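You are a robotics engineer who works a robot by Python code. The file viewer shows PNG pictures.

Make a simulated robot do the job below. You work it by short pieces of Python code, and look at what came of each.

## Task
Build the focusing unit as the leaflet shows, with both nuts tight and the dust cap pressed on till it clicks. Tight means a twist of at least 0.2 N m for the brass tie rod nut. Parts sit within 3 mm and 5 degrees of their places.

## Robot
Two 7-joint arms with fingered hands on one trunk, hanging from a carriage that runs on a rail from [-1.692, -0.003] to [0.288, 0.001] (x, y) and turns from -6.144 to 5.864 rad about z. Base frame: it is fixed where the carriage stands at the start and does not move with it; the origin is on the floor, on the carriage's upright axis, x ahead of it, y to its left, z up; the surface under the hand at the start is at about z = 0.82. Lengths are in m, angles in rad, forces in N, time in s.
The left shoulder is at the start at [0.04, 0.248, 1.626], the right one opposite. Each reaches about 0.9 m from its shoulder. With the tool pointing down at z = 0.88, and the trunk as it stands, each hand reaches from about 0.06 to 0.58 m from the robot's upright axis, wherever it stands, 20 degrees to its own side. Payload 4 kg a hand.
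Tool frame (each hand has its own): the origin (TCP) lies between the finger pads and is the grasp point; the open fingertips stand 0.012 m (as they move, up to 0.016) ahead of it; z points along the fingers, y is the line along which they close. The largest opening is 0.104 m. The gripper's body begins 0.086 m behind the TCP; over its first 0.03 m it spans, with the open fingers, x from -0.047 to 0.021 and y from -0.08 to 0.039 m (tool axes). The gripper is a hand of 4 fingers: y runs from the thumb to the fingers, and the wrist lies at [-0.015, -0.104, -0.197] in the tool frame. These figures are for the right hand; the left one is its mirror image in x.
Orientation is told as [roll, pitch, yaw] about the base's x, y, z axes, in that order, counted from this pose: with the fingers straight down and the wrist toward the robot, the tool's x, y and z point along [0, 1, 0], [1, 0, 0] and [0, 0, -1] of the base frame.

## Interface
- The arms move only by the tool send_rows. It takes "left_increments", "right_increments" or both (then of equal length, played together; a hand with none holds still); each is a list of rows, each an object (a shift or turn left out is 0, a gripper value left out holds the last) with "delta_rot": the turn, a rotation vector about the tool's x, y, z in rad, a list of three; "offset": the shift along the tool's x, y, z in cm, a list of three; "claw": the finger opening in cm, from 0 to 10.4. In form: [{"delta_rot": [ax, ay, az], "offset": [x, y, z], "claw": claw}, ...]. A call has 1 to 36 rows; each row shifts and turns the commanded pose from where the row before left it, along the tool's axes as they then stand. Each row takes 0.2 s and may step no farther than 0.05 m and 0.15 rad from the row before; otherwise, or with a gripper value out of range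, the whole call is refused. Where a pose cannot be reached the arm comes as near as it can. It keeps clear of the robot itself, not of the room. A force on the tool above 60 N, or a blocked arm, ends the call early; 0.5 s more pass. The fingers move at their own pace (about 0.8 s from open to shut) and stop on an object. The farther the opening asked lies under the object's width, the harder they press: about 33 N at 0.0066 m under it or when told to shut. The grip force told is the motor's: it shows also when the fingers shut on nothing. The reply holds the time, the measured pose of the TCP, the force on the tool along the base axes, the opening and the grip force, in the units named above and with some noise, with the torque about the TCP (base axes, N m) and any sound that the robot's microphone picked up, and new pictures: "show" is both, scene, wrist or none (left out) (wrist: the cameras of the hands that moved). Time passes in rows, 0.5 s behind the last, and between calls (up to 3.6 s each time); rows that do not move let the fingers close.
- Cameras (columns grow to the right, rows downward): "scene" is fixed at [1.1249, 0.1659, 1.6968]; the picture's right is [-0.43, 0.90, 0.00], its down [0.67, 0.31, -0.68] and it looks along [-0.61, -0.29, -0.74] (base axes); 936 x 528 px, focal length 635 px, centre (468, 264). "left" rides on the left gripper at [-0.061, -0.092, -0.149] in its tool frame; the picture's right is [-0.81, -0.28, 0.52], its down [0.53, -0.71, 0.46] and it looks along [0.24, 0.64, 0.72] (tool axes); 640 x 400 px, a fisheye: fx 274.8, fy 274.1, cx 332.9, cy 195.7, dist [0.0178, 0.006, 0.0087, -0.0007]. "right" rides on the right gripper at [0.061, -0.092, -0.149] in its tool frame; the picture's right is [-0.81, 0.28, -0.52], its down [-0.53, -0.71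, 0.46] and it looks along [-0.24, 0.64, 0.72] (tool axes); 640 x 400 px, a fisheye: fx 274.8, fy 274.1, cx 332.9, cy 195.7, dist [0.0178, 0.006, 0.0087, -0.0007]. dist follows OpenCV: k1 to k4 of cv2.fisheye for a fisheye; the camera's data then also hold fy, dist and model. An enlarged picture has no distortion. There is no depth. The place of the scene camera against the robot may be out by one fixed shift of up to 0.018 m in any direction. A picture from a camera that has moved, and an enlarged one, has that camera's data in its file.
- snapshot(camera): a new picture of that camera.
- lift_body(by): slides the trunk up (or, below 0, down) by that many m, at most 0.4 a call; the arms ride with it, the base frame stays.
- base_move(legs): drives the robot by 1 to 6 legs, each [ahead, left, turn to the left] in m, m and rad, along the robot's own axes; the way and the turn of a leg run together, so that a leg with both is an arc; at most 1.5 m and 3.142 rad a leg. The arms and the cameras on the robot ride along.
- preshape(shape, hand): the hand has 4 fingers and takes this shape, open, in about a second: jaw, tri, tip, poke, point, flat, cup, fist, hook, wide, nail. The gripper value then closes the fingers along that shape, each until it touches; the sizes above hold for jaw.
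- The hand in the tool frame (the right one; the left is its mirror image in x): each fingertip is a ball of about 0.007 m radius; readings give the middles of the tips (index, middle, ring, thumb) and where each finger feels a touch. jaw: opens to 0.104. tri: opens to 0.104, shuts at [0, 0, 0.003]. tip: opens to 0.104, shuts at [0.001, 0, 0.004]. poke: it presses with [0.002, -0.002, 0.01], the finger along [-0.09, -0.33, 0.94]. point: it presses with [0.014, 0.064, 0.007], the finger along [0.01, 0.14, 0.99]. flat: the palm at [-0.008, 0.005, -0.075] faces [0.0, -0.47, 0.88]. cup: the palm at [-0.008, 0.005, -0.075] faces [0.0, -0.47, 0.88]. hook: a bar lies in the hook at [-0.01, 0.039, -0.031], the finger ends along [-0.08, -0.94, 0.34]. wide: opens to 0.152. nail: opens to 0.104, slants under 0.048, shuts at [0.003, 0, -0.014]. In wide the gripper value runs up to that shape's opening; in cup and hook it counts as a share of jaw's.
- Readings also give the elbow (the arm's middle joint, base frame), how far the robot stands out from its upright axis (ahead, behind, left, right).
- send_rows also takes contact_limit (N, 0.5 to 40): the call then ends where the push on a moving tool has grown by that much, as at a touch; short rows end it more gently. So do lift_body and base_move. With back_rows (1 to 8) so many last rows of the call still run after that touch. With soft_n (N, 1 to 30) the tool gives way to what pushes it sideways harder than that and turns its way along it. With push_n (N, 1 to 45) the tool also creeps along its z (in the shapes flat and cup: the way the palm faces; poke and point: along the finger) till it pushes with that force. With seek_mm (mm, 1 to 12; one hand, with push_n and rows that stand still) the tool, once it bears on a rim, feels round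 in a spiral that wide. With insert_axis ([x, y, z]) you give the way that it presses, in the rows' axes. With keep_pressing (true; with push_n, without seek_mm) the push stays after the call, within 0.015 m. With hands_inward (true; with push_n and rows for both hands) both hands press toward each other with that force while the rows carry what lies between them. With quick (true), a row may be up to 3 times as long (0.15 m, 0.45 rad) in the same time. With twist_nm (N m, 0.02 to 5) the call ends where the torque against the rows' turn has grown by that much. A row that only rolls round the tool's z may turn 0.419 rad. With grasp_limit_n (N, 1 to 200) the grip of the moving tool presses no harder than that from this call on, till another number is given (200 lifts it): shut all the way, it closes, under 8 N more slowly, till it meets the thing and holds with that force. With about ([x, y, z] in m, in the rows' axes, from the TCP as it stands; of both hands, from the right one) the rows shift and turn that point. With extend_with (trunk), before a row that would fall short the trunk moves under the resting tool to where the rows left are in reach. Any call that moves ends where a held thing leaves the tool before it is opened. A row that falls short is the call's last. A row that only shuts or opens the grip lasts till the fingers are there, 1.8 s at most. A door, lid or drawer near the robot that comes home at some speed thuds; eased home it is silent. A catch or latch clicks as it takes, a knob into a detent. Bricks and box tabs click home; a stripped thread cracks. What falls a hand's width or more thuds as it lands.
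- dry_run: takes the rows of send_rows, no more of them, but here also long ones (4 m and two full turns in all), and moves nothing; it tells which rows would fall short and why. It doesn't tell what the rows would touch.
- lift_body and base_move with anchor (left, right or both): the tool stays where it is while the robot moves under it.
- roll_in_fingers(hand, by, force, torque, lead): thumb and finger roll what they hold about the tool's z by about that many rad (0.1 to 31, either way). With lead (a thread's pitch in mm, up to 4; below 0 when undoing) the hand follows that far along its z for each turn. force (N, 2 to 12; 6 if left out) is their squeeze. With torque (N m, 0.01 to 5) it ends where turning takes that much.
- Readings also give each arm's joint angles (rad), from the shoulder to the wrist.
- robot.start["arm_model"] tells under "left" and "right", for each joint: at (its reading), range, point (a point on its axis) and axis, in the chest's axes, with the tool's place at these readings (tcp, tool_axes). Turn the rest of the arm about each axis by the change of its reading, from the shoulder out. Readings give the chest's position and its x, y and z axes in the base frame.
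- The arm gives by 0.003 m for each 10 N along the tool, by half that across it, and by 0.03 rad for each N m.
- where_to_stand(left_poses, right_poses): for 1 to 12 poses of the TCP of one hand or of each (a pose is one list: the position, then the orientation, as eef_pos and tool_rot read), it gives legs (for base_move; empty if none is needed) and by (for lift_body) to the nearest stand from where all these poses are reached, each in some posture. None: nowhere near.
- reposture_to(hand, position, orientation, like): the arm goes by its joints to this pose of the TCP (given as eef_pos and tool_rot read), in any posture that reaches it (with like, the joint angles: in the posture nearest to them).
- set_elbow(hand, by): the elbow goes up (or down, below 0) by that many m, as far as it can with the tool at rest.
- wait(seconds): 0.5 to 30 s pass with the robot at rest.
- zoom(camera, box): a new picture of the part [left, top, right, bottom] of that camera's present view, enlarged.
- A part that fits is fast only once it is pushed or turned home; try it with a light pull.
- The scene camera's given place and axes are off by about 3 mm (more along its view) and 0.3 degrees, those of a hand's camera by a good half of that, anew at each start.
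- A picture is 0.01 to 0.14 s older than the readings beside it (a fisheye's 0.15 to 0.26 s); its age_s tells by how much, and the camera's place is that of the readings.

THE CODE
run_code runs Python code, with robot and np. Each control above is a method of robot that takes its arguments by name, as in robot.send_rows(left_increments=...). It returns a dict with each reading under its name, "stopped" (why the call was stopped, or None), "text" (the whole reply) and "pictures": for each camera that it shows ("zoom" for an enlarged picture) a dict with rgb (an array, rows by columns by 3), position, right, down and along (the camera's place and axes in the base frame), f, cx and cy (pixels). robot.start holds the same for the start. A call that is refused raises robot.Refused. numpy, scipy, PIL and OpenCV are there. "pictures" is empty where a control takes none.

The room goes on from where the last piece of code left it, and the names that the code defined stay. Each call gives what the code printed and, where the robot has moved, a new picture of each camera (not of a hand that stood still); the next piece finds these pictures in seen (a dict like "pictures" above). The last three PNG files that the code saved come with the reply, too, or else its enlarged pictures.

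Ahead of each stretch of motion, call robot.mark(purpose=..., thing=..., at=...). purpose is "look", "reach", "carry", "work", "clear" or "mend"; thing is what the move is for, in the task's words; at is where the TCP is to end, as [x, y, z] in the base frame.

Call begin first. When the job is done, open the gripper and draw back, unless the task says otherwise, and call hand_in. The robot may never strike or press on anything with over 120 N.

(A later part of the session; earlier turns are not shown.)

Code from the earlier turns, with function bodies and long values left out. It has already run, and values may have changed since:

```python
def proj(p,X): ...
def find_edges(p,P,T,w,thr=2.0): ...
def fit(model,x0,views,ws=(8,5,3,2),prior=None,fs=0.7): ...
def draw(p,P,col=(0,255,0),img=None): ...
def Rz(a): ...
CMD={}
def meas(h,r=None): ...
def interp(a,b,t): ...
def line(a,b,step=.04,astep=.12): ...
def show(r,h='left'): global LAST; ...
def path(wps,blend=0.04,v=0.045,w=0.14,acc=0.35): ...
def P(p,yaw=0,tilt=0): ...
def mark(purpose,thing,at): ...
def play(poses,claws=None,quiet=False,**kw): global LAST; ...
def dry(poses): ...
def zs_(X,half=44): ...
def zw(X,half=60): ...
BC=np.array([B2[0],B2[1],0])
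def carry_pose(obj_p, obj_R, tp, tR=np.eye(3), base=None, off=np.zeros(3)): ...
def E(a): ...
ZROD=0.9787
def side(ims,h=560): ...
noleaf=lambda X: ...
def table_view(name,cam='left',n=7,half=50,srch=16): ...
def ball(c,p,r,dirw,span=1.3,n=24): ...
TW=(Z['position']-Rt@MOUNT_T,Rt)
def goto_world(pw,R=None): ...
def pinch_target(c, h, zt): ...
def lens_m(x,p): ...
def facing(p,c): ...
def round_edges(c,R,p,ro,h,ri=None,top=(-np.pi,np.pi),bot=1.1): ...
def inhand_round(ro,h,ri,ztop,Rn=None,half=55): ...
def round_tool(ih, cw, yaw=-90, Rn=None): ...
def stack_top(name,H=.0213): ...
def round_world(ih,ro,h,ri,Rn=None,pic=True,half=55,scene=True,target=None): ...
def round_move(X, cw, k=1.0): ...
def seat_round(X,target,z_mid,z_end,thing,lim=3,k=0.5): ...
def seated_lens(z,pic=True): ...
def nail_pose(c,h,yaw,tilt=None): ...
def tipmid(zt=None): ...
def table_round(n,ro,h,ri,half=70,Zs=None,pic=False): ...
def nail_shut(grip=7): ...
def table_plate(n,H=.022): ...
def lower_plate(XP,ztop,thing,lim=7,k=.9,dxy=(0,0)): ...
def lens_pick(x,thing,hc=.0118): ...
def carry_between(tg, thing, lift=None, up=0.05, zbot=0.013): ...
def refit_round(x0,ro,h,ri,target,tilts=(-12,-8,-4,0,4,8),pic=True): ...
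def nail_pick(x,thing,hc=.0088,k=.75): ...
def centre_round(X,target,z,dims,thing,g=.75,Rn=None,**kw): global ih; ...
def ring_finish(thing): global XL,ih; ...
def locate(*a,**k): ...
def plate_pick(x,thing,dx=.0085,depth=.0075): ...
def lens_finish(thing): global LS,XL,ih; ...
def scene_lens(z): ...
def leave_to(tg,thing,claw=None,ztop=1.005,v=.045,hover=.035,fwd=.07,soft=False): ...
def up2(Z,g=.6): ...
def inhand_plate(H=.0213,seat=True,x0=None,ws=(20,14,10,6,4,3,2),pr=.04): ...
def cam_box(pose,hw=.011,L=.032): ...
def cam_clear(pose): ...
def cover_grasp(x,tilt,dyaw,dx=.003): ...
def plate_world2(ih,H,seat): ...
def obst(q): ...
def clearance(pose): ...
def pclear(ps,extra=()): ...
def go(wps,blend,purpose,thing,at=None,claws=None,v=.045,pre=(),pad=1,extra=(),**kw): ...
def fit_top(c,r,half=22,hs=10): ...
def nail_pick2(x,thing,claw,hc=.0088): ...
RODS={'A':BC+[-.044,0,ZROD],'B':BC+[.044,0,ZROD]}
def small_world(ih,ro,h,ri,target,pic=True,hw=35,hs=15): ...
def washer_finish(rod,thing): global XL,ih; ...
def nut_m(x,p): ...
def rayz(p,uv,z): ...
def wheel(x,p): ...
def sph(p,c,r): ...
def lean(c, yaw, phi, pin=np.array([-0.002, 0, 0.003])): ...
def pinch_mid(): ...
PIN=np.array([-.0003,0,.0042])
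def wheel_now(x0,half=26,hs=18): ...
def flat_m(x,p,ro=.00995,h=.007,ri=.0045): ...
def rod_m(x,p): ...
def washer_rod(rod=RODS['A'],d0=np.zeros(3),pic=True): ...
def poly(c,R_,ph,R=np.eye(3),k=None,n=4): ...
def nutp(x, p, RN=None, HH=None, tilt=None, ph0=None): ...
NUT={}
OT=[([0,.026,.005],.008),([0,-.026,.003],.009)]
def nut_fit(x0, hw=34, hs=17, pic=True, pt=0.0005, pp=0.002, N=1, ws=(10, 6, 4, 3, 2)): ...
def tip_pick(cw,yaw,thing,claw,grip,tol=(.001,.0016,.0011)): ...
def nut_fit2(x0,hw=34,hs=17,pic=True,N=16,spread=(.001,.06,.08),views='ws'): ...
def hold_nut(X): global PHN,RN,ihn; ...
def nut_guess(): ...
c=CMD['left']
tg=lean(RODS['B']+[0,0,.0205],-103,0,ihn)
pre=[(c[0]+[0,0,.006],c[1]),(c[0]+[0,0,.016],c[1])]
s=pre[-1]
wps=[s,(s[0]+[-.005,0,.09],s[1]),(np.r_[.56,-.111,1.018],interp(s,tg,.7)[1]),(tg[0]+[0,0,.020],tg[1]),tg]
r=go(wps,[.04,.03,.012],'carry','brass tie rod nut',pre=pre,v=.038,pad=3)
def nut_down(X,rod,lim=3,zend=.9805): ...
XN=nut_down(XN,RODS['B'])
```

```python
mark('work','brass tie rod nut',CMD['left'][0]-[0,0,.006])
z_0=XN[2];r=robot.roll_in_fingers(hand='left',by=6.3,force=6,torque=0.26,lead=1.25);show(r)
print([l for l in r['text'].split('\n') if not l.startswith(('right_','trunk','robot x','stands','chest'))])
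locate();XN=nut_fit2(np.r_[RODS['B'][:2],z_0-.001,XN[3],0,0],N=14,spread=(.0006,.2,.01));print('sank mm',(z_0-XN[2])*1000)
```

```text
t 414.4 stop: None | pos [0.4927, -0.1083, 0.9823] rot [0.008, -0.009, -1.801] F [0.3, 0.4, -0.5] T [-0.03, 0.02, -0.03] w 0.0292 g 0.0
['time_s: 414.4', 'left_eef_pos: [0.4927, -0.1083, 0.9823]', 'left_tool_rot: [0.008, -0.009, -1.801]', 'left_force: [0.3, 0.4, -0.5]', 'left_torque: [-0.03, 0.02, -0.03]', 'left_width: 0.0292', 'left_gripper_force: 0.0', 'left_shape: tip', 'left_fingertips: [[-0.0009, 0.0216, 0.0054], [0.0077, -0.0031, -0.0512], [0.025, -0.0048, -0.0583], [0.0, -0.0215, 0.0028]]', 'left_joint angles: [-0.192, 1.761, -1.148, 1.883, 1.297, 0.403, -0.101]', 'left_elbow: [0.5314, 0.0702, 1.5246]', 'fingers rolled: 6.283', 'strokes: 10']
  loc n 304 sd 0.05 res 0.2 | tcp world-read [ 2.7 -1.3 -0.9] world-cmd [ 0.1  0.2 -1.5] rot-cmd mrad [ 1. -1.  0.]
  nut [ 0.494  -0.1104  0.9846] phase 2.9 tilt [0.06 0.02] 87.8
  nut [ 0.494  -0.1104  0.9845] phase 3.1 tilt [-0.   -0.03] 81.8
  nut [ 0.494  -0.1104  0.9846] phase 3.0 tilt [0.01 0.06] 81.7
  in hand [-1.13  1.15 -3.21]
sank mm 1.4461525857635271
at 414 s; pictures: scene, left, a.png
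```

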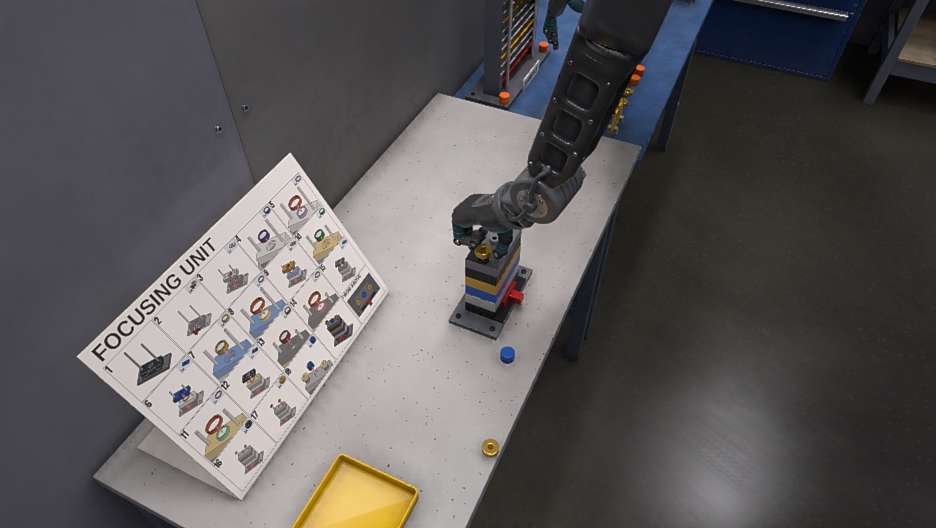

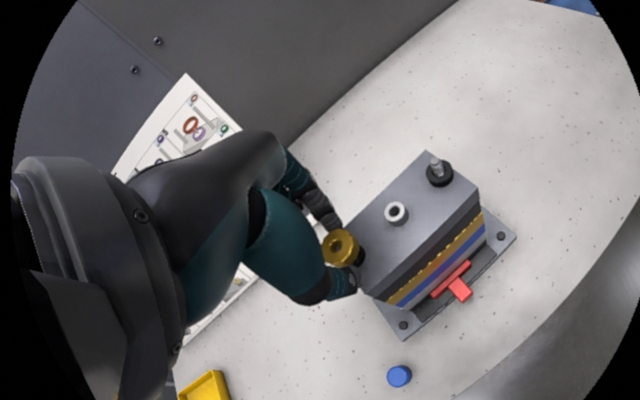

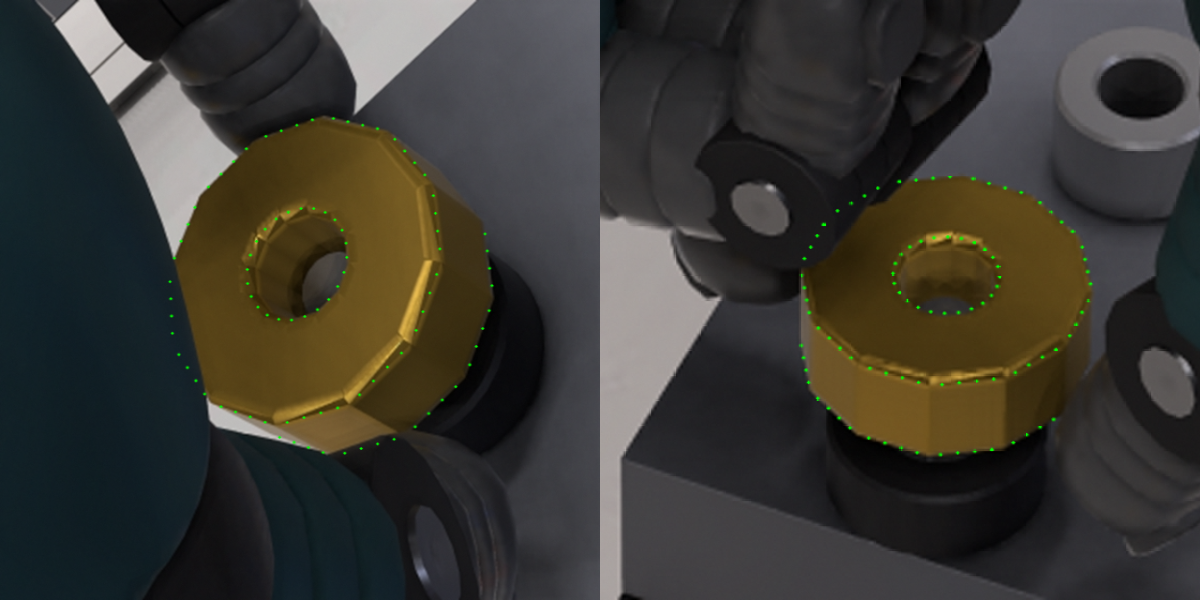

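```python
def rl(r): print([l for l in r['text'].split('\n') if not l.startswith(('right_','trunk','robot x','stands','chest','time','left_eef','left_tool_rot','left_force','left_torque','left_width','left_gripper','left_shape','left_elbow'))])
z_0=XN[2];r=robot.roll_in_fingers(hand='left',by=26,force=6,torque=0.26,lead=1.25);show(r);rl(r)
locate();XN=nut_fit2(np.r_[RODS['B'][:2],z_0-.0038,XN[3],0,0],N=14,spread=(.0008,.2,.01));print('sank mm',(z_0-XN[2])*1000)
```

```text
t 521.9 stop: the grip shut on nothing | pos [0.4712, -0.1213, 0.9804] rot [0.028, -0.021, 2.946] F [-10.8, -2.3, 0.3] T [0.02, 0.04, 0.05] w 0.0012 g 32.9
['left_mean force: [-5.69, -5.67, -0.24]', 'left_fingertips: [[-0.0042, -0.0064, 0.0009], [0.0082, -0.0021, -0.0577], [0.0248, -0.0043, -0.0647], [0.0061, 0.0064, -0.005]]', 'left_touch: [[-0.0042, -0.0063, -0.0036], -, -, -]', 'left_joint angles: [-0.4, 1.457, -0.426, 1.613, -1.026, 1.086, 0.801]', 'fingers rolled: 23.719', 'strokes: 36', 'stopped: the grip shut on nothing']
  loc n 159 sd 0.06 res 0.19 | tcp world-read [ 3.9 -1.  -2.1] world-cmd [-20.3 -12.7  -3.1] rot-cmd mrad [  -25.    -3. -1537.]
  !! big offset, not synced
  nut [ 0.4939 -0.1104  0.9807] phase 13.3 tilt [ 0.43 -0.14] 89.6
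  nut [ 0.4939 -0.1104  0.9806] phase 13.4 tilt [ 0.21 -0.17] 88.2
  nut [ 0.4939 -0.1104  0.9806] phase -16.7 tilt [ 0.19 -0.21] 86.1
  in hand [-15.24 -16.12  -3.17]
sank mm 3.8578420652213286
at 522 s; pictures: scene, left, a.png
```

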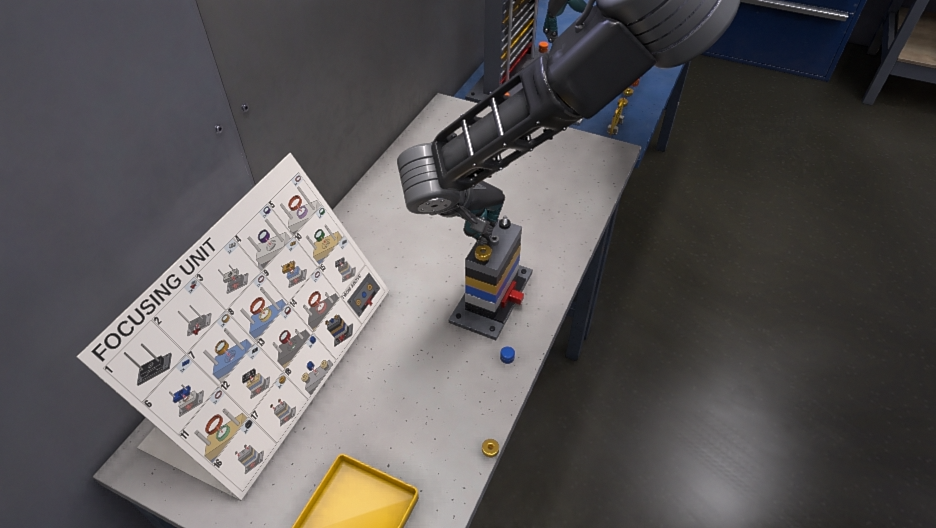

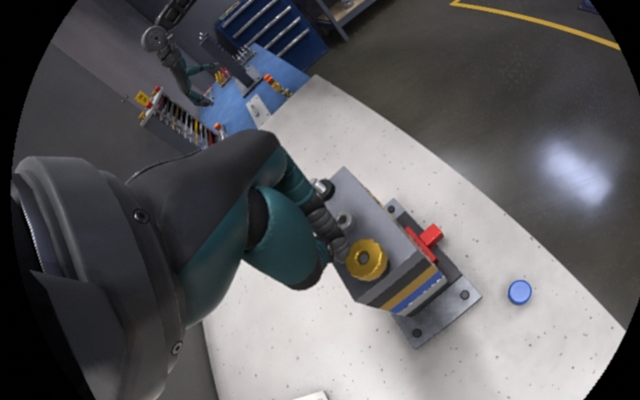

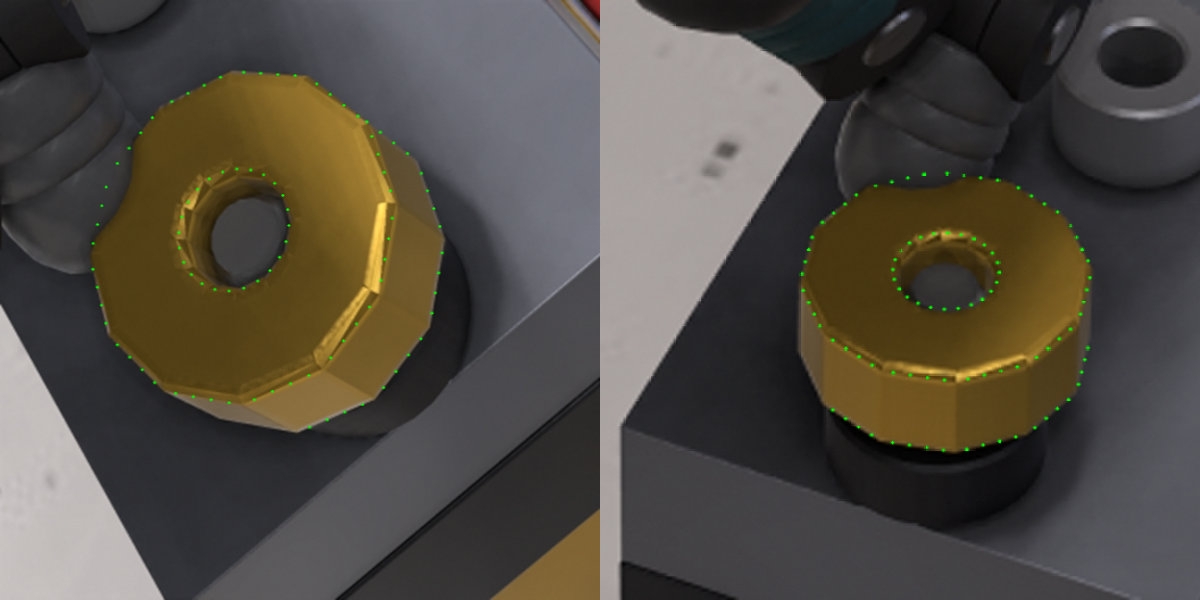

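```python
U_,_,V_=np.linalg.svd(TW[1]);CMD['left']=(TW[0].copy(),U_@V_);c=CMD['left']
Rl=P([0,0,0],-188)[1]
ps=[(c[0]+[-.0025,-.0015,.001],c[1]),(c[0]+[-.004,-.002,.006],c[1]),(c[0]+[-.004,-.002,.016],interp(c,(c[0],Rl),.5)[1]),(c[0]+[0,0,.028],Rl)];print(dry(ps))
mark('mend','brass tie rod nut',ps[-1][0]);r=play(ps+[ps[-1]],claws=[None,None,None,None,3.7]);print(r['left_fingertips'],r.get('left_touch'));locate()
XN=nut_fit2(XN,N=6,spread=(.0004,.05,.01),pic=False)
Zs=zs_(np.r_[BC[:2],.93],62);Zw=zw(np.r_[BC[:2],.95],90);side([Zs['rgb'],Zw['rgb']],700)
```

```text
['every row is in reach']
t 523.9 stop: None | pos [0.478, -0.1201, 1.0087] rot [0.001, 0.009, 3.001] F [0.4, -1.0, 0.6] T [0.0, 0.04, -0.01] w 0.0365 g 0.1
   meas-cmd mm [2.9 2.2 2.4] mrad [-2. -9. -1.] q [-0.46  1.63 -0.45  1.7  -0.87  0.97  0.81]
    ["left joints allow a turn about the tool's z of: [2.967, -1.396]"]
[[-0.0005, 0.0254, 0.0043], [0.0094, -0.0039, -0.0469], [0.0248, -0.0068, -0.0564], [-0.0007, -0.0259, 0.0028]] None
  loc n 199 sd 0.06 res 0.16 | tcp world-read [ 2.7 -0.9 -1.9] world-cmd [5.6 1.4 0.5] rot-cmd mrad [ -1. -10.  -1.]
  nut [ 0.4938 -0.1105  0.9806] phase 13.0 tilt [ 0.36 -0.24] 79.2
  nut [ 0.4938 -0.1105  0.9806] phase 12.7 tilt [ 0.2  -0.25] 77.9
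  nut [ 0.4938 -0.1105  0.9806] phase 13.1 tilt [ 0.46 -0.39] 76.4
  in hand [-12.13 -11.23  26.34]
at 524 s; pictures: scene, left, a.png
```

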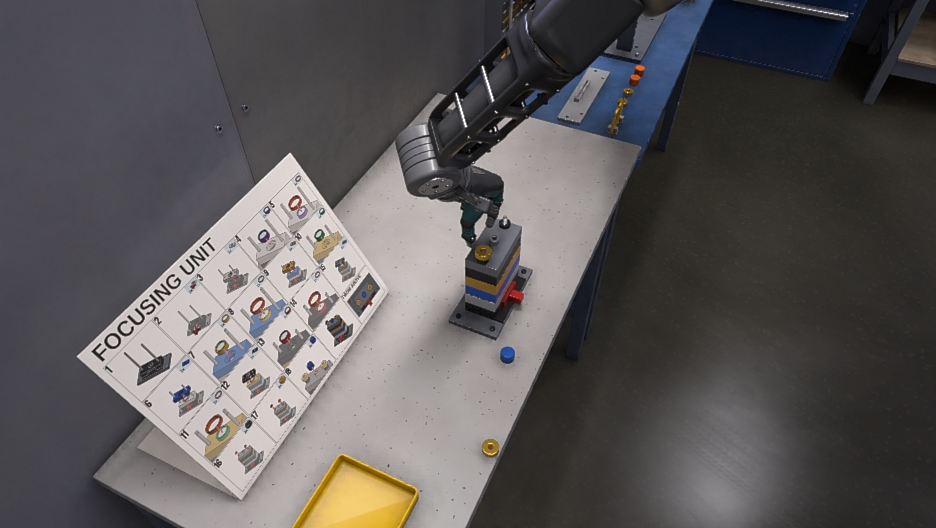

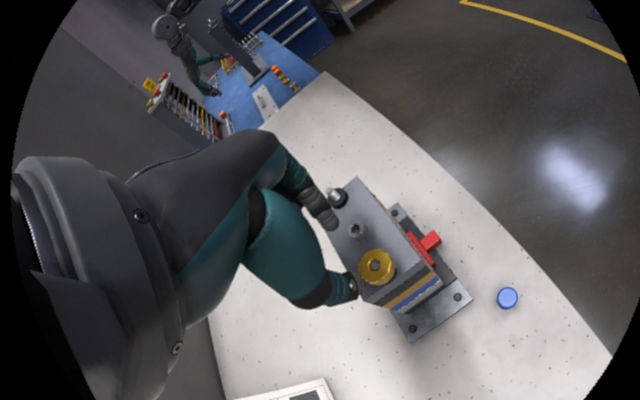

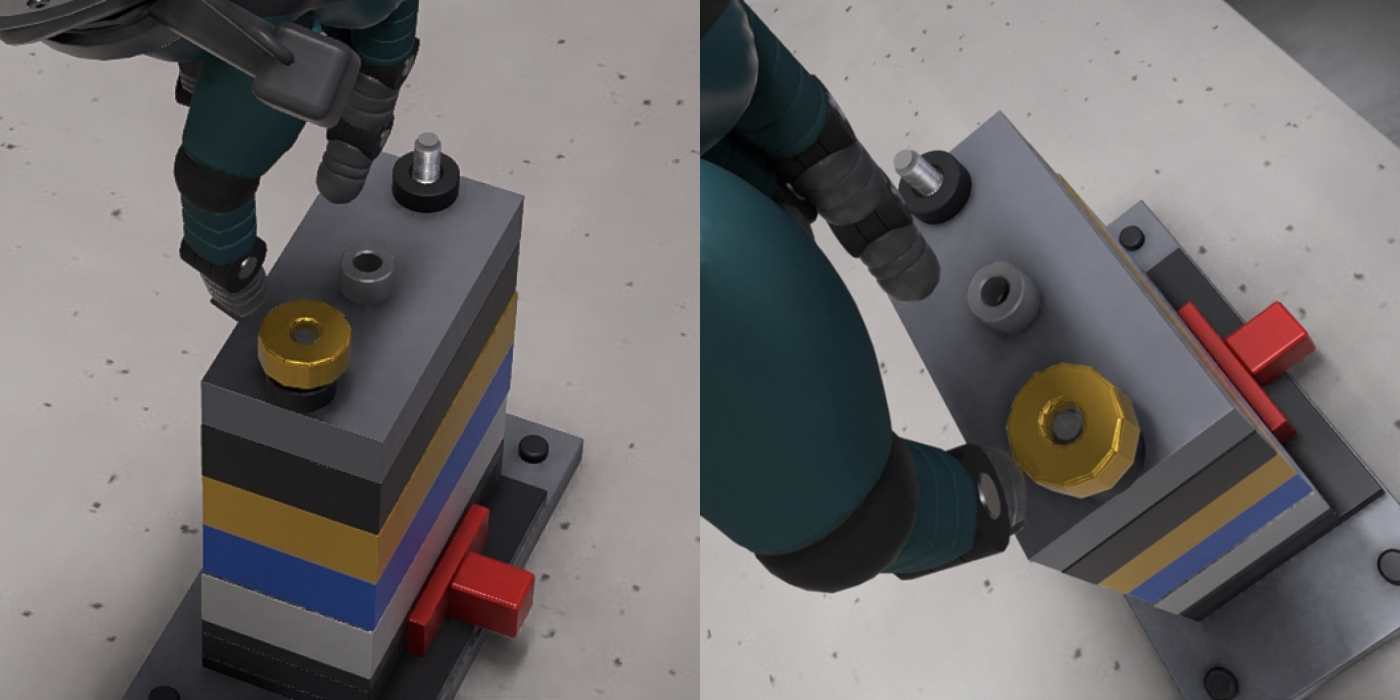

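```python
c=CMD['left'];G=lean(np.r_[NUT['2'][:2],.8286],-41.7,0,PIN);hov=(G[0]+[0,0,.022],G[1])
def yawR(y): return P([0,0,0],y)[1]
wps=[c,(np.r_[.53,-.10,1.012],yawR(-160)),(np.r_[.60,-.06,.995],yawR(-110)),(np.r_[.70,-.005,.935],yawR(-55)),(hov[0]+[0,0,.03],hov[1]),hov]
ps=path(wps,blend=[.03,.04,.04,.02],v=.042);print(len(ps),dry(ps+[G]));cl=pclear(ps,OT);print(cl)
if cl[0].min()>0 and dry(ps+[G])==['every row is in reach']:
    r=go(wps,[.03,.04,.04,.02],'reach','brass tie rod nut',at=G[0],v=.042,pad=3,extra=OT);print(r['left_fingertips']);locate()
    XN2=nut_fit(np.r_[NUT['2'][:4],0,0],N=4)
```

```text
21 ['every row is in reach']
[[ 12  17   7   3  10  21  34  44  53  65  79  96 116 135 154 169 177 173 155 141 136]
 [217 222 220 219 220 223 226 230 234 239 241 242 244 246 249 253 256 258 255 248 244]]
24 ['every row is in reach']
 clear [ 12  17   7   3  10  21  34  44  53  65  79  96 116 135 154 169 177 173 155 141 136 136 136 136] 217
t 528.8 stop: None | pos [0.7179, 0.0079, 0.8565] rot [0.0, 0.003, -0.731] F [0.1, -0.2, 0.0] T [-0.03, 0.0, 0.02] w 0.0365 g 0.0
   meas-cmd mm [-3.4  1.9  1.7] mrad [ 2.  2. -3.] q [-0.11  1.3  -1.31  0.99  1.65  0.41  0.51]
    ["left joints allow a turn about the tool's z of: [0.698, -0.175]"]
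[[-0.0005, 0.0254, 0.0043], [0.0094, -0.0039, -0.0469], [0.0248, -0.0068, -0.0564], [-0.0007, -0.0259, 0.0028]]
  loc n 169 sd 0.06 res 0.21 | tcp world-read [ 2.1 -1.6 -1.5] world-cmd [-1.3  0.3  0.2] rot-cmd mrad [ 1.  1. -1.]
  nut [0.7215 0.0059 0.833 ] phase 19.1 tilt [0. 0.] 47 0.25 0.94
at 529 s; pictures: scene, left, a.png
```

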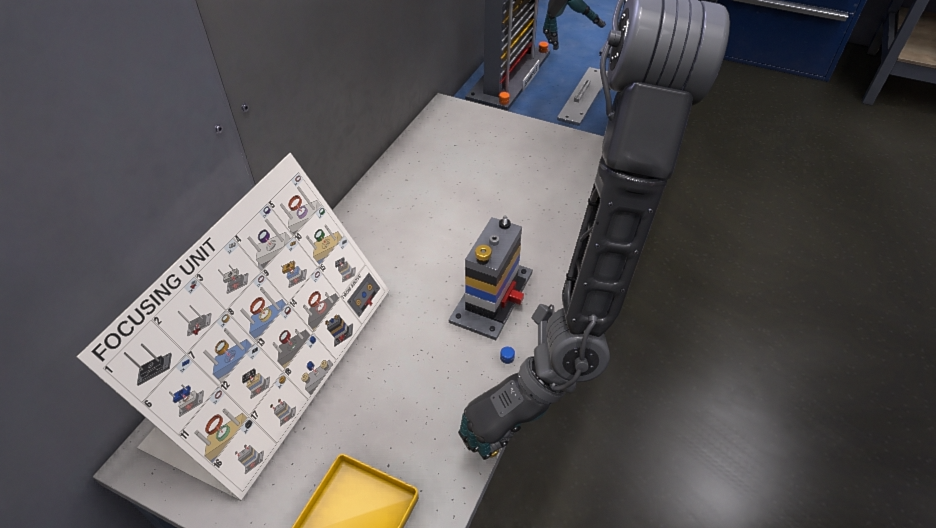

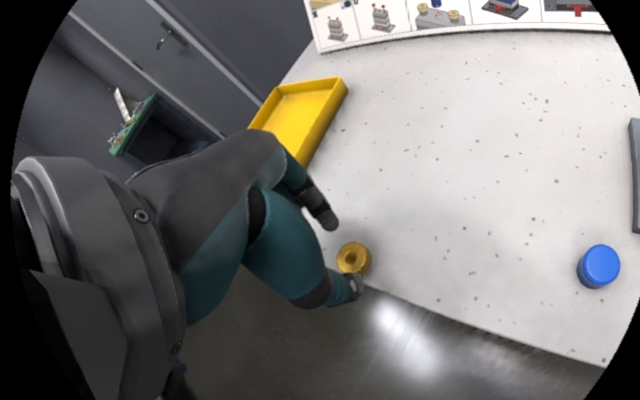

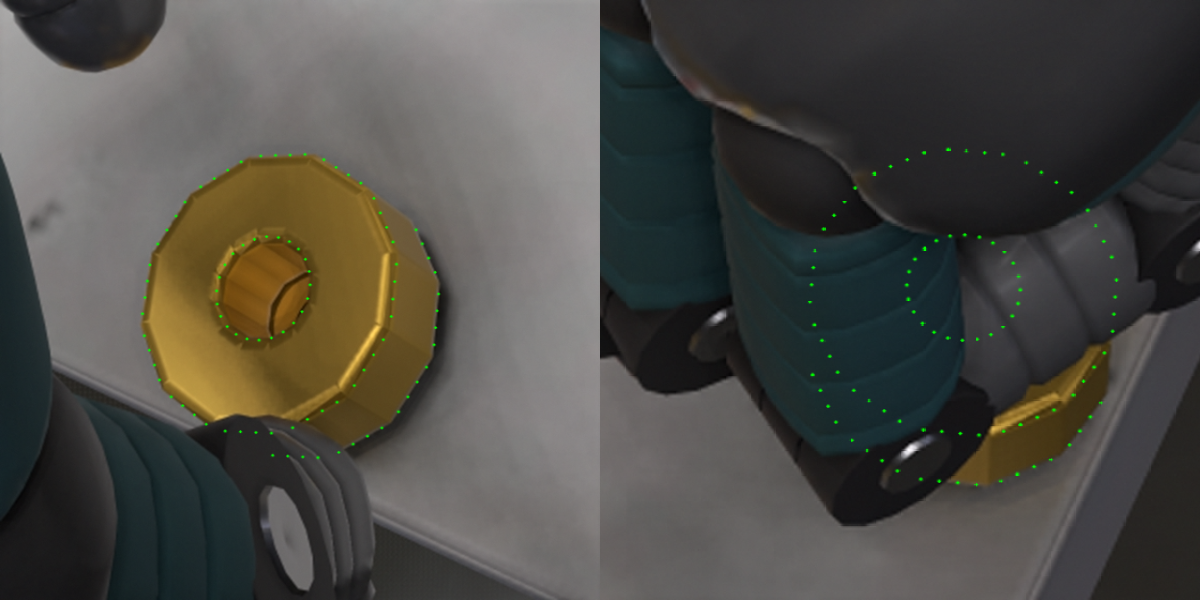

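```python
ok=tip_pick(np.r_[XN2[:2],.8286],np.degrees(XN2[3])-60,'brass tie rod nut',3.7,7)
print(ok);XN2=nut_fit2(XN2,N=10,spread=(.0008,.04,.03),views='w')
```

```text
t 530.1 stop: None | pos [0.7207, 0.0069, 0.8351] rot [0.0, 0.004, -0.713] F [0.5, 0.1, 1.1] T [-0.01, -0.02, 0.03] w 0.0365 g 0.1
   meas-cmd mm [-1.   0.8  2.9] mrad [3. 3. 1.] q [-0.08  1.2  -1.33  0.85  1.55  0.4   0.61]
    ["left joints allow a turn about the tool's z of: [0.524, -0.175]"]
  loc n 144 sd 0.05 res 0.21 | tcp world-read [ 0.8 -1.1 -2.8] world-cmd [-0.1 -0.4  0.1] rot-cmd mrad [0. 3. 2.]
  off tool mm [ 0.4 -0.1  0.1]
t 531.6 stop: None | pos [0.7205, 0.0068, 0.8349] rot [0.0, 0.004, -0.713] F [-0.9, 0.2, -0.6] T [0.01, 0.01, -0.01] w 0.0235 g 6.8
   meas-cmd mm [-1.   1.   2.6] mrad [ 2.  0. -1.] q [-0.08  1.2  -1.32  0.85  1.56  0.4   0.61]
    ["left joints allow a turn about the tool's z of: [0.524, -0.175]"]
[[-0.0016, 0.0171, 0.0043], [0.0082, -0.004, -0.0529], [0.0248, -0.0076, -0.0613], [0.0003, -0.0191, 0.0023]] [[-0.0015, 0.0122, 0.0039], None, None, [-0.0001, -0.0128, 0.0024]]
  loc n 145 sd 0.05 res 0.15 | tcp world-read [ 1.3 -0.9 -3. ] world-cmd [ 0.2  0.1 -0.4] rot-cmd mrad [ 1. -1. -0.]
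True
  nut [0.7206 0.0056 0.835 ] phase 15.4 tilt [0.72 3.74] 35.5
  nut [0.7206 0.0056 0.835 ] phase 15.5 tilt [0.75 3.74] 35.4
  nut [0.7206 0.0056 0.835 ] phase 15.8 tilt [0.35 3.77] 30.3
  in hand [-1.   -0.74 -3.13]
at 532 s; pictures: scene, left, a.png
```

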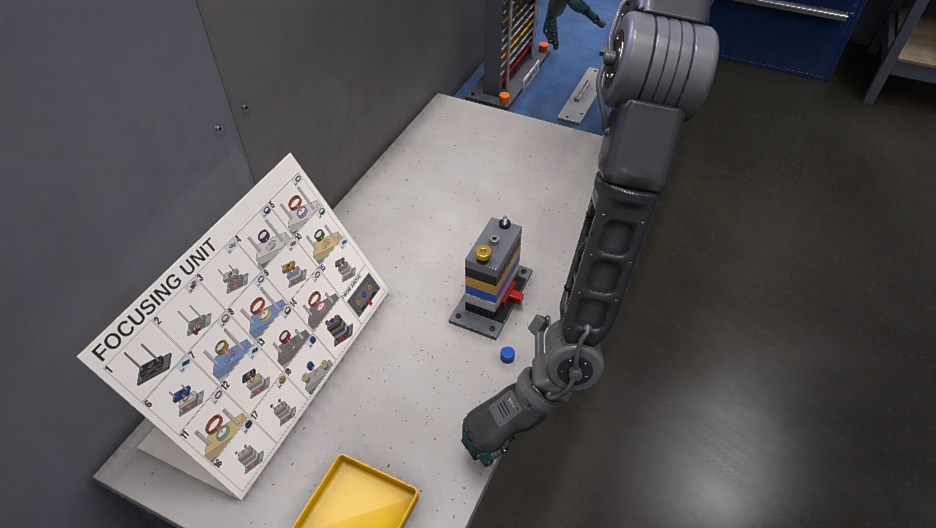

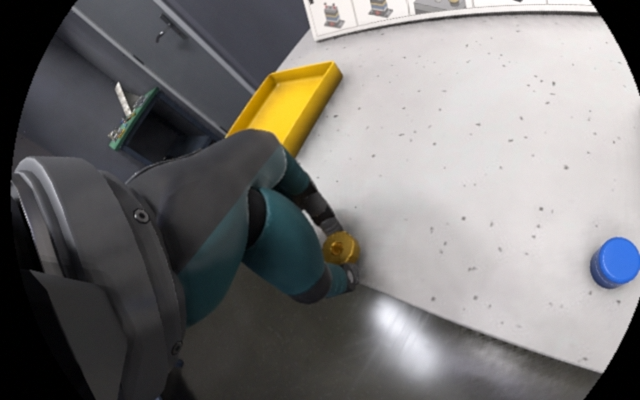

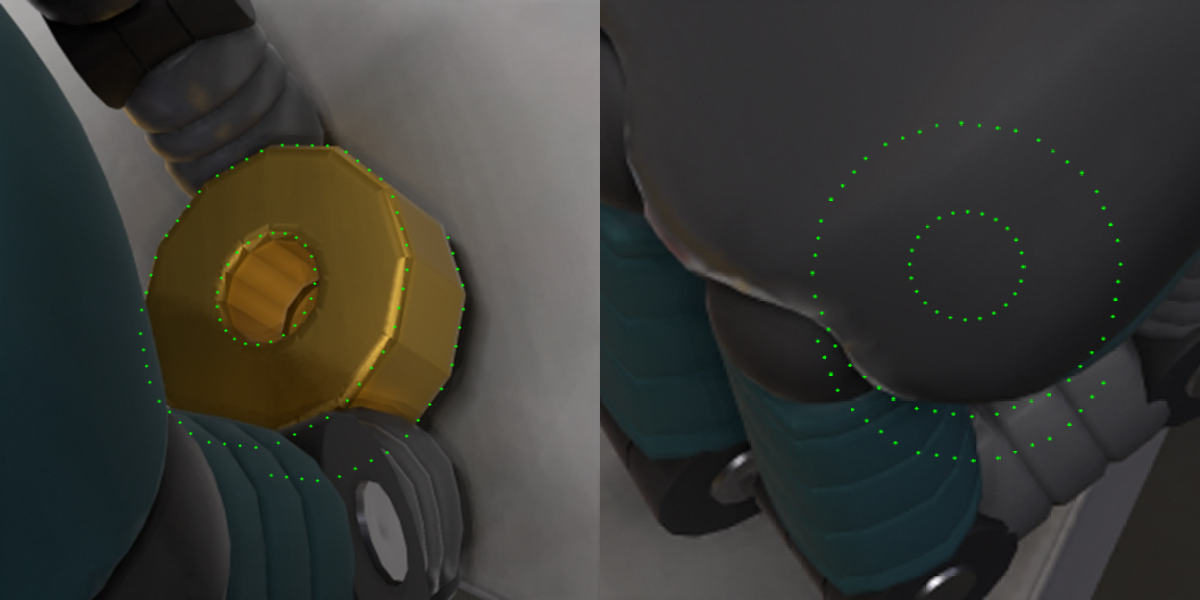

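```python
XN2[2]=.834;hold_nut(XN2);c=CMD['left']
tg=lean(RODS['A']+[0,0,.021],-100,0,ihn)
pre=[(c[0]+[0,0,.006],c[1]),(c[0]+[0,-.002,.016],c[1])];s=pre[-1]
wps=[s,(s[0]+[-.02,-.03,.05],s[1]),(np.r_[.58,-.085,1.02],interp(s,tg,.55)[1]),(tg[0]+[0,0,.022],tg[1]),tg]
r=go(wps,[.03,.04,.012],'carry','brass tie rod nut',pre=pre,v=.038,pad=3);print(r['left_fingertips'],r.get('left_touch'));locate()
XN2=nut_fit2(nut_guess(),N=12,spread=(.0008,.04,.04));print('to rod mm',((XN2[:3]-RODS['A'])*1000).round(2))
```

```text
19 ['every row is in reach']
 clear [129 131 128 126 127 131 122 106  95  82  62  52  56  48  35  29  29  29  29] 217
t 535.6 stop: None | pos [0.4051, -0.1096, 0.9998] rot [-0.002, 0.0, -1.744] F [0.2, -0.2, -0.3] T [-0.03, -0.01, -0.03] w 0.0222 g 6.8
   meas-cmd mm [-1.8  1.7  2.2] mrad [0. 2. 1.] q [-0.21  1.78 -1.16  2.16  1.94  0.45 -0.75]
    ["left joints allow a turn about the tool's z of: [0.175, -1.047]"]
[[0.0005, 0.0166, 0.0035], [0.0086, -0.0029, -0.058], [0.0247, -0.004, -0.066], [0.0003, -0.0191, 0.0023]] [[-0.0007, 0.0134, 0.0037], None, None, [0.0001, -0.0132, 0.003]]
  loc n 277 sd 0.05 res 0.18 | tcp world-read [ 2.3 -0.2 -2.2] world-cmd [ 0.5  1.5 -0. ] rot-cmd mrad [-0.  2.  1.]
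  nut [ 0.4068 -0.1099  0.9989] phase -44.3 tilt [ 1.41 -0.19] 68.4
  nut [ 0.4068 -0.1099  0.9989] phase -44.4 tilt [ 1.37 -0.15] 68.3
  nut [ 0.4068 -0.1099  0.9989] phase -44.3 tilt [ 1.4 -0.2] 67.8
  in hand [-0.51  0.11 -1.28]
to rod mm [ 0.83  0.56 20.2 ]
at 536 s; pictures: scene, left, a.png
```

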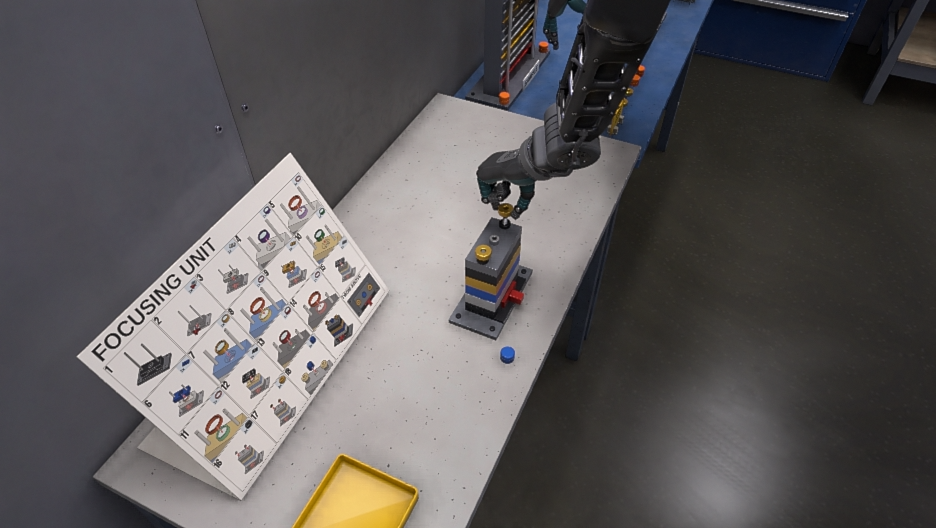

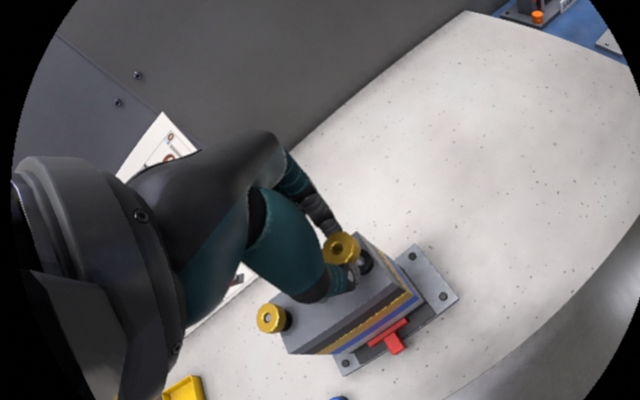

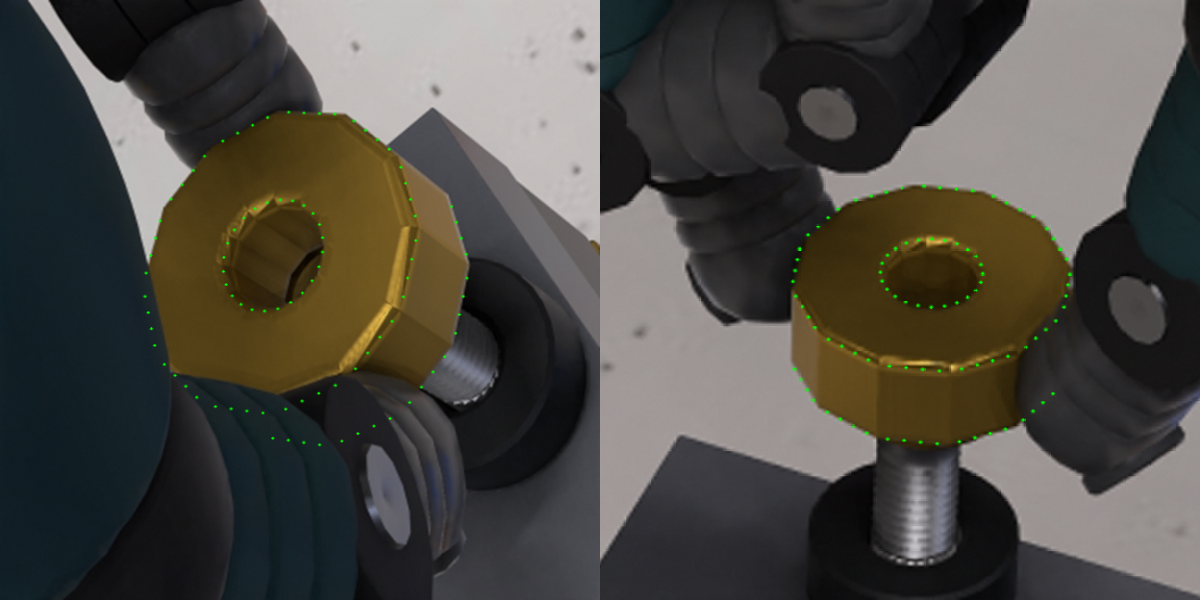

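```python
XN2=nut_down(XN2,RODS['A'],lim=2.5,zend=.984)
```

```text
['every row is in reach']
t 538.4 stop: stopped in row 11 (left hand): the force on the tool changed by as much as was asked; the commanded pose now lies on the row's line, as far along as the tool got | pos [0.4055, -0.1095, 0.9861] rot [0.002, -0.018, -1.747] F [0.1, -0.2, -0.3] T [0.0, 0.0, -0.02] w 0.0221 g 7.1
   meas-cmd mm [-1.1  0.8  3.4] mrad [ 2. -4. -3.] q [-0.22  1.73 -1.16  2.12  1.9   0.47 -0.74]
    ["left joints allow a turn about the tool's z of: [0.349, -1.047]", "stopped in row 11 (left hand): the force on the tool changed by as much as was asked; the commanded pose now lies on the row's line, as far along as the tool got"]
[[-0.0007, 0.0115, 0.0039], None, None, [-0.0002, -0.0137, 0.0018]]
  loc n 313 sd 0.05 res 0.25 | tcp world-read [ 1.9 -1.1 -1.5] world-cmd [ 0.8 -0.2  0.5] rot-cmd mrad [ 0. -3.  1.]
  nut [ 0.406  -0.1105  0.986 ] phase -47.3 tilt [-0.04  0.11] 80.9
  nut [ 0.406  -0.1105  0.986 ] phase -47.3 tilt [-0.05  0.09] 80.7
  nut [ 0.406  -0.1105  0.986 ] phase -47.3 tilt [0.01 0.1 ] 80.1
  in hand [-1.39  0.17 -1.42]
to rod mm [ 0.02 -0.05  7.29]
at 538 s; pictures: scene, left, a.png
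```

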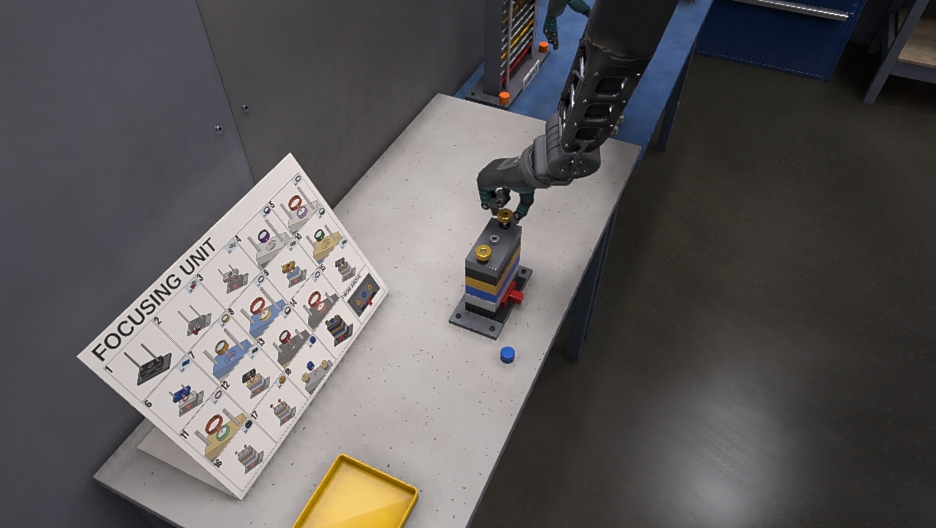

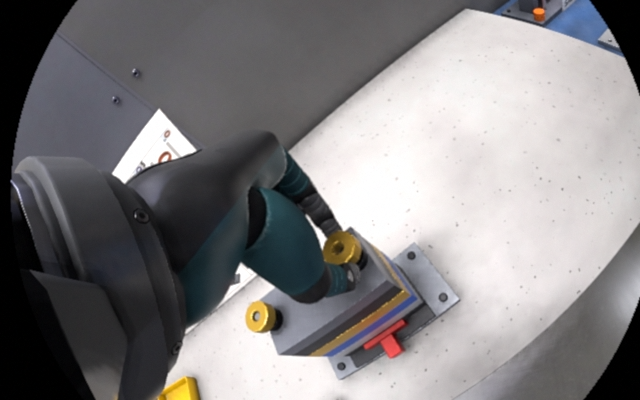

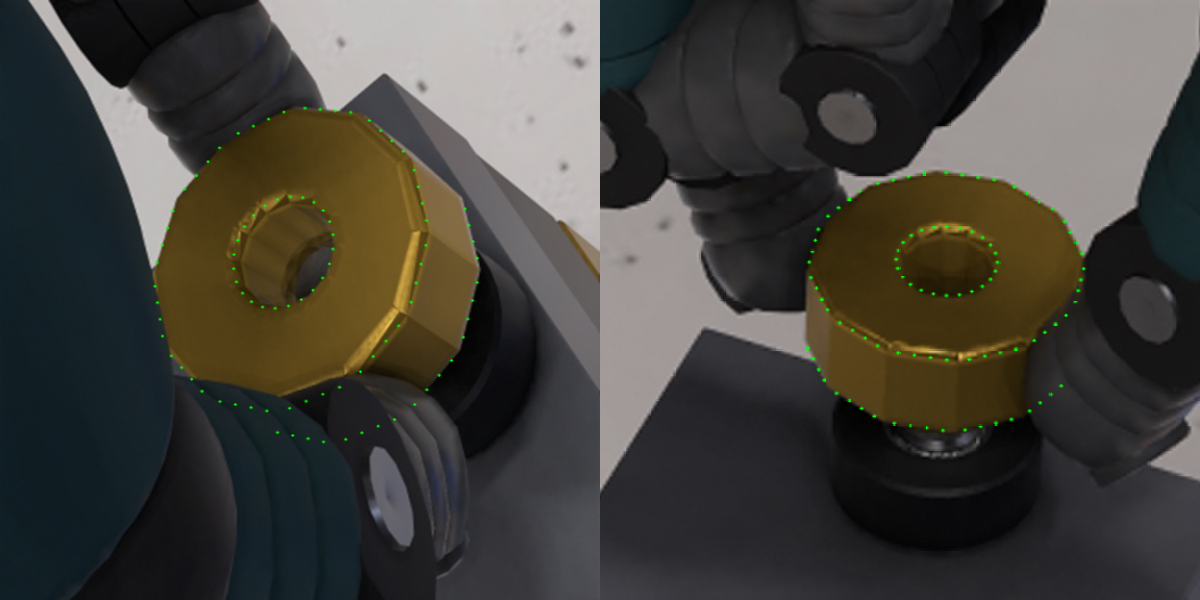

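```python
mark('work','brass tie rod nut',CMD['left'][0]-[0,0,.0055])
z_0=XN2[2];r=robot.roll_in_fingers(hand='left',by=18.8,force=6,lead=1.3);show(r);rl(r)
locate();XN2=nut_fit2(np.r_[RODS['A'][:2],z_0-.0038,XN2[3],0,0],N=14,spread=(.0008,.2,.01));print('sank mm',(z_0-XN2[2])*1000)
```

```text
t 595.7 stop: None | pos [0.4049, -0.111, 0.9824] rot [0.001, -0.018, -1.747] F [-0.5, -0.3, -0.3] T [0.02, 0.02, 0.0] w 0.0332 g 0.1
['left_fingertips: [[-0.0031, 0.0205, 0.004], [0.0085, -0.0034, -0.0504], [0.0249, -0.0054, -0.0594], [0.0021, -0.0236, 0.0018]]', 'left_joint angles: [-0.216, 1.714, -1.162, 2.105, 1.904, 0.464, -0.742]', 'fingers rolled: 18.762', 'strokes: 29']
  loc n 267 sd 0.05 res 0.21 | tcp world-read [ 2.  -0.1 -1.8] world-cmd [-0.5 -0.5 -4. ] rot-cmd mrad [-0.  0. -0.]
  nut [ 0.406  -0.1105  0.9815] phase -36.4 tilt [-0.01 -0.01] 95.8
  nut [ 0.406  -0.1105  0.9816] phase -36.4 tilt [ 0.06 -0.1 ] 92.1
  nut [ 0.406  -0.1105  0.9815] phase -66.3 tilt [-0.03 -0.04] 91.9
  in hand [-1.   -0.39 -0.99]
sank mm 4.445423800621406
at 596 s; pictures: scene, left, a.png
```

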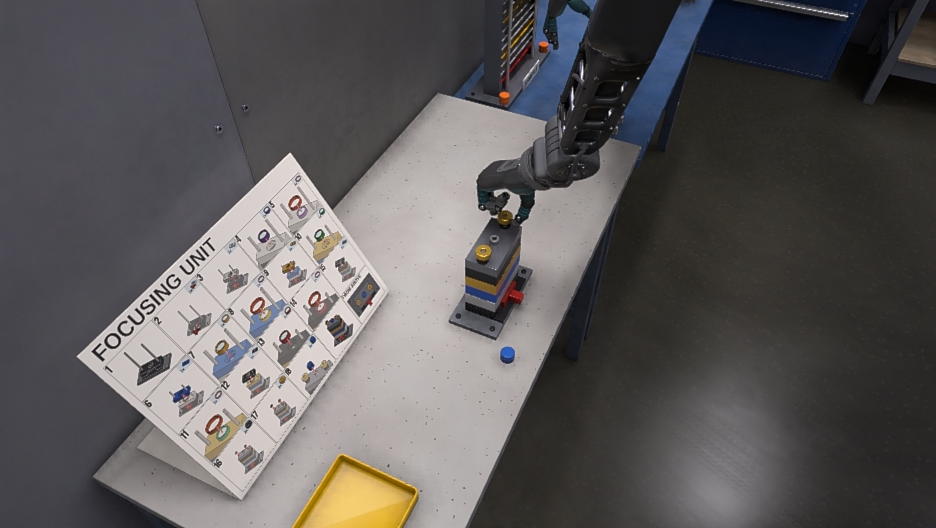

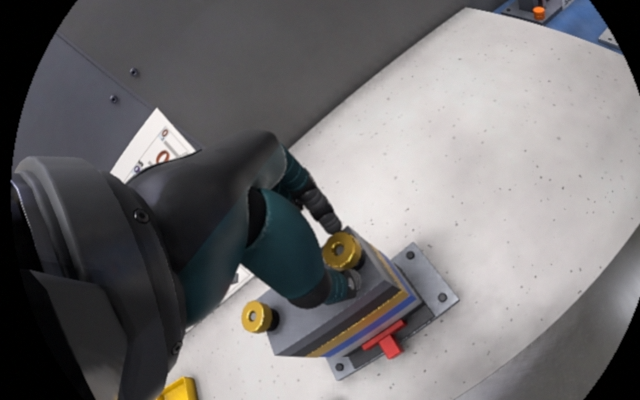

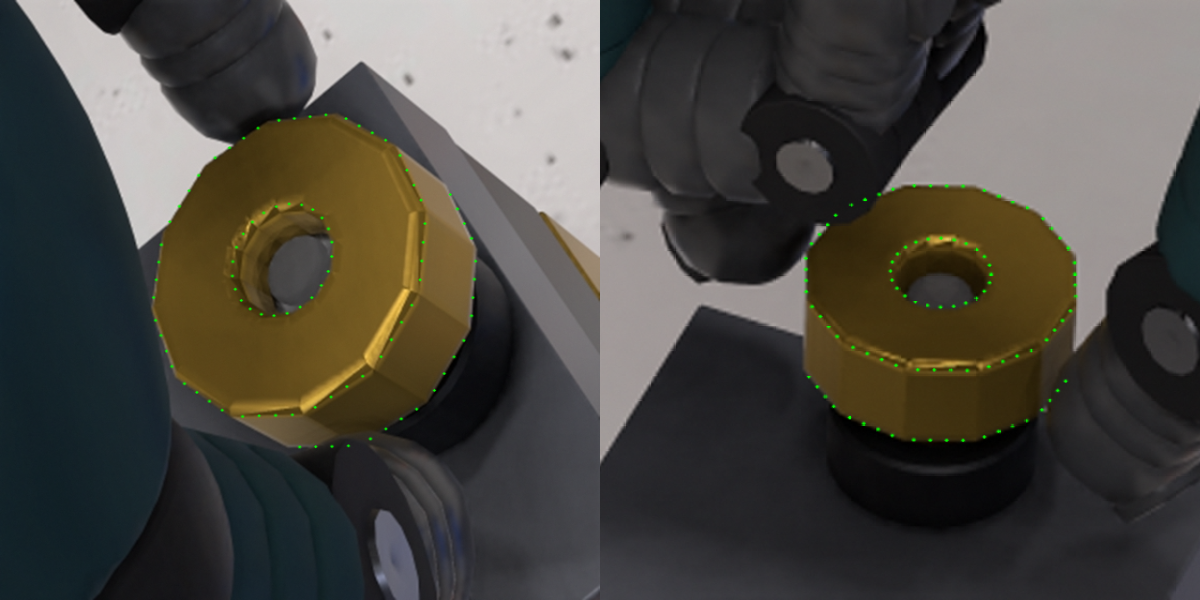

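```python
z_0=XN2[2];r=robot.roll_in_fingers(hand='left',by=5.0,force=6,lead=1.5);show(r);rl(r)
locate();XN2=nut_fit2(np.r_[RODS['A'][:2],z_0-.001,XN2[3],0,0],N=14,spread=(.0006,.2,.01));print('sank mm',(z_0-XN2[2])*1000)
XN=nut_fit2(XN,N=5,spread=(.0004,.05,.01),pic=False,hw=24)
```

```text
t 618.5 stop: None | pos [0.405, -0.111, 0.9829] rot [0.001, -0.018, -1.747] F [-0.6, -0.1, 0.8] T [-0.01, -0.01, -0.01] w 0.029 g 0.0
['left_mean force: [0.07, 0.3, -0.05]', 'left_fingertips: [[-0.0007, 0.0211, 0.0039], [0.0094, -0.0035, -0.0493], [0.0251, -0.0045, -0.0603], [-0.0006, -0.0226, 0.0024]]', 'left_joint angles: [-0.216, 1.716, -1.162, 2.107, 1.902, 0.464, -0.74]', 'fingers rolled: 4.992', 'strokes: 10']
  loc n 271 sd 0.05 res 0.2 | tcp world-read [ 2.  -0.  -1.8] world-cmd [0.1 0.1 0.5] rot-cmd mrad [-0.  0.  0.]
  nut [ 0.406  -0.1104  0.9809] phase -32.4 tilt [ 0.06 -0.09] 95.1
  nut [ 0.406  -0.1104  0.9809] phase -32.6 tilt [ 0.03 -0.02] 93.7
  nut [ 0.406  -0.1104  0.9809] phase -32.6 tilt [ 0.09 -0.11] 93.4
  in hand [-1.06 -0.42  0.2 ]
sank mm 0.6643097982942381
  nut [ 0.494  -0.1104  0.9808] phase 13.3 tilt [-0.03  0.01] 77.6
  nut [ 0.494  -0.1104  0.9808] phase 13.3 tilt [ 0.   -0.02] 71.5
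  nut [ 0.494  -0.1104  0.9808] phase 13.5 tilt [-0.21 -0.08] 68.8
  in hand [ 85.65 -15.65   0.  ]
at 619 s; pictures: scene, left, a.png
```

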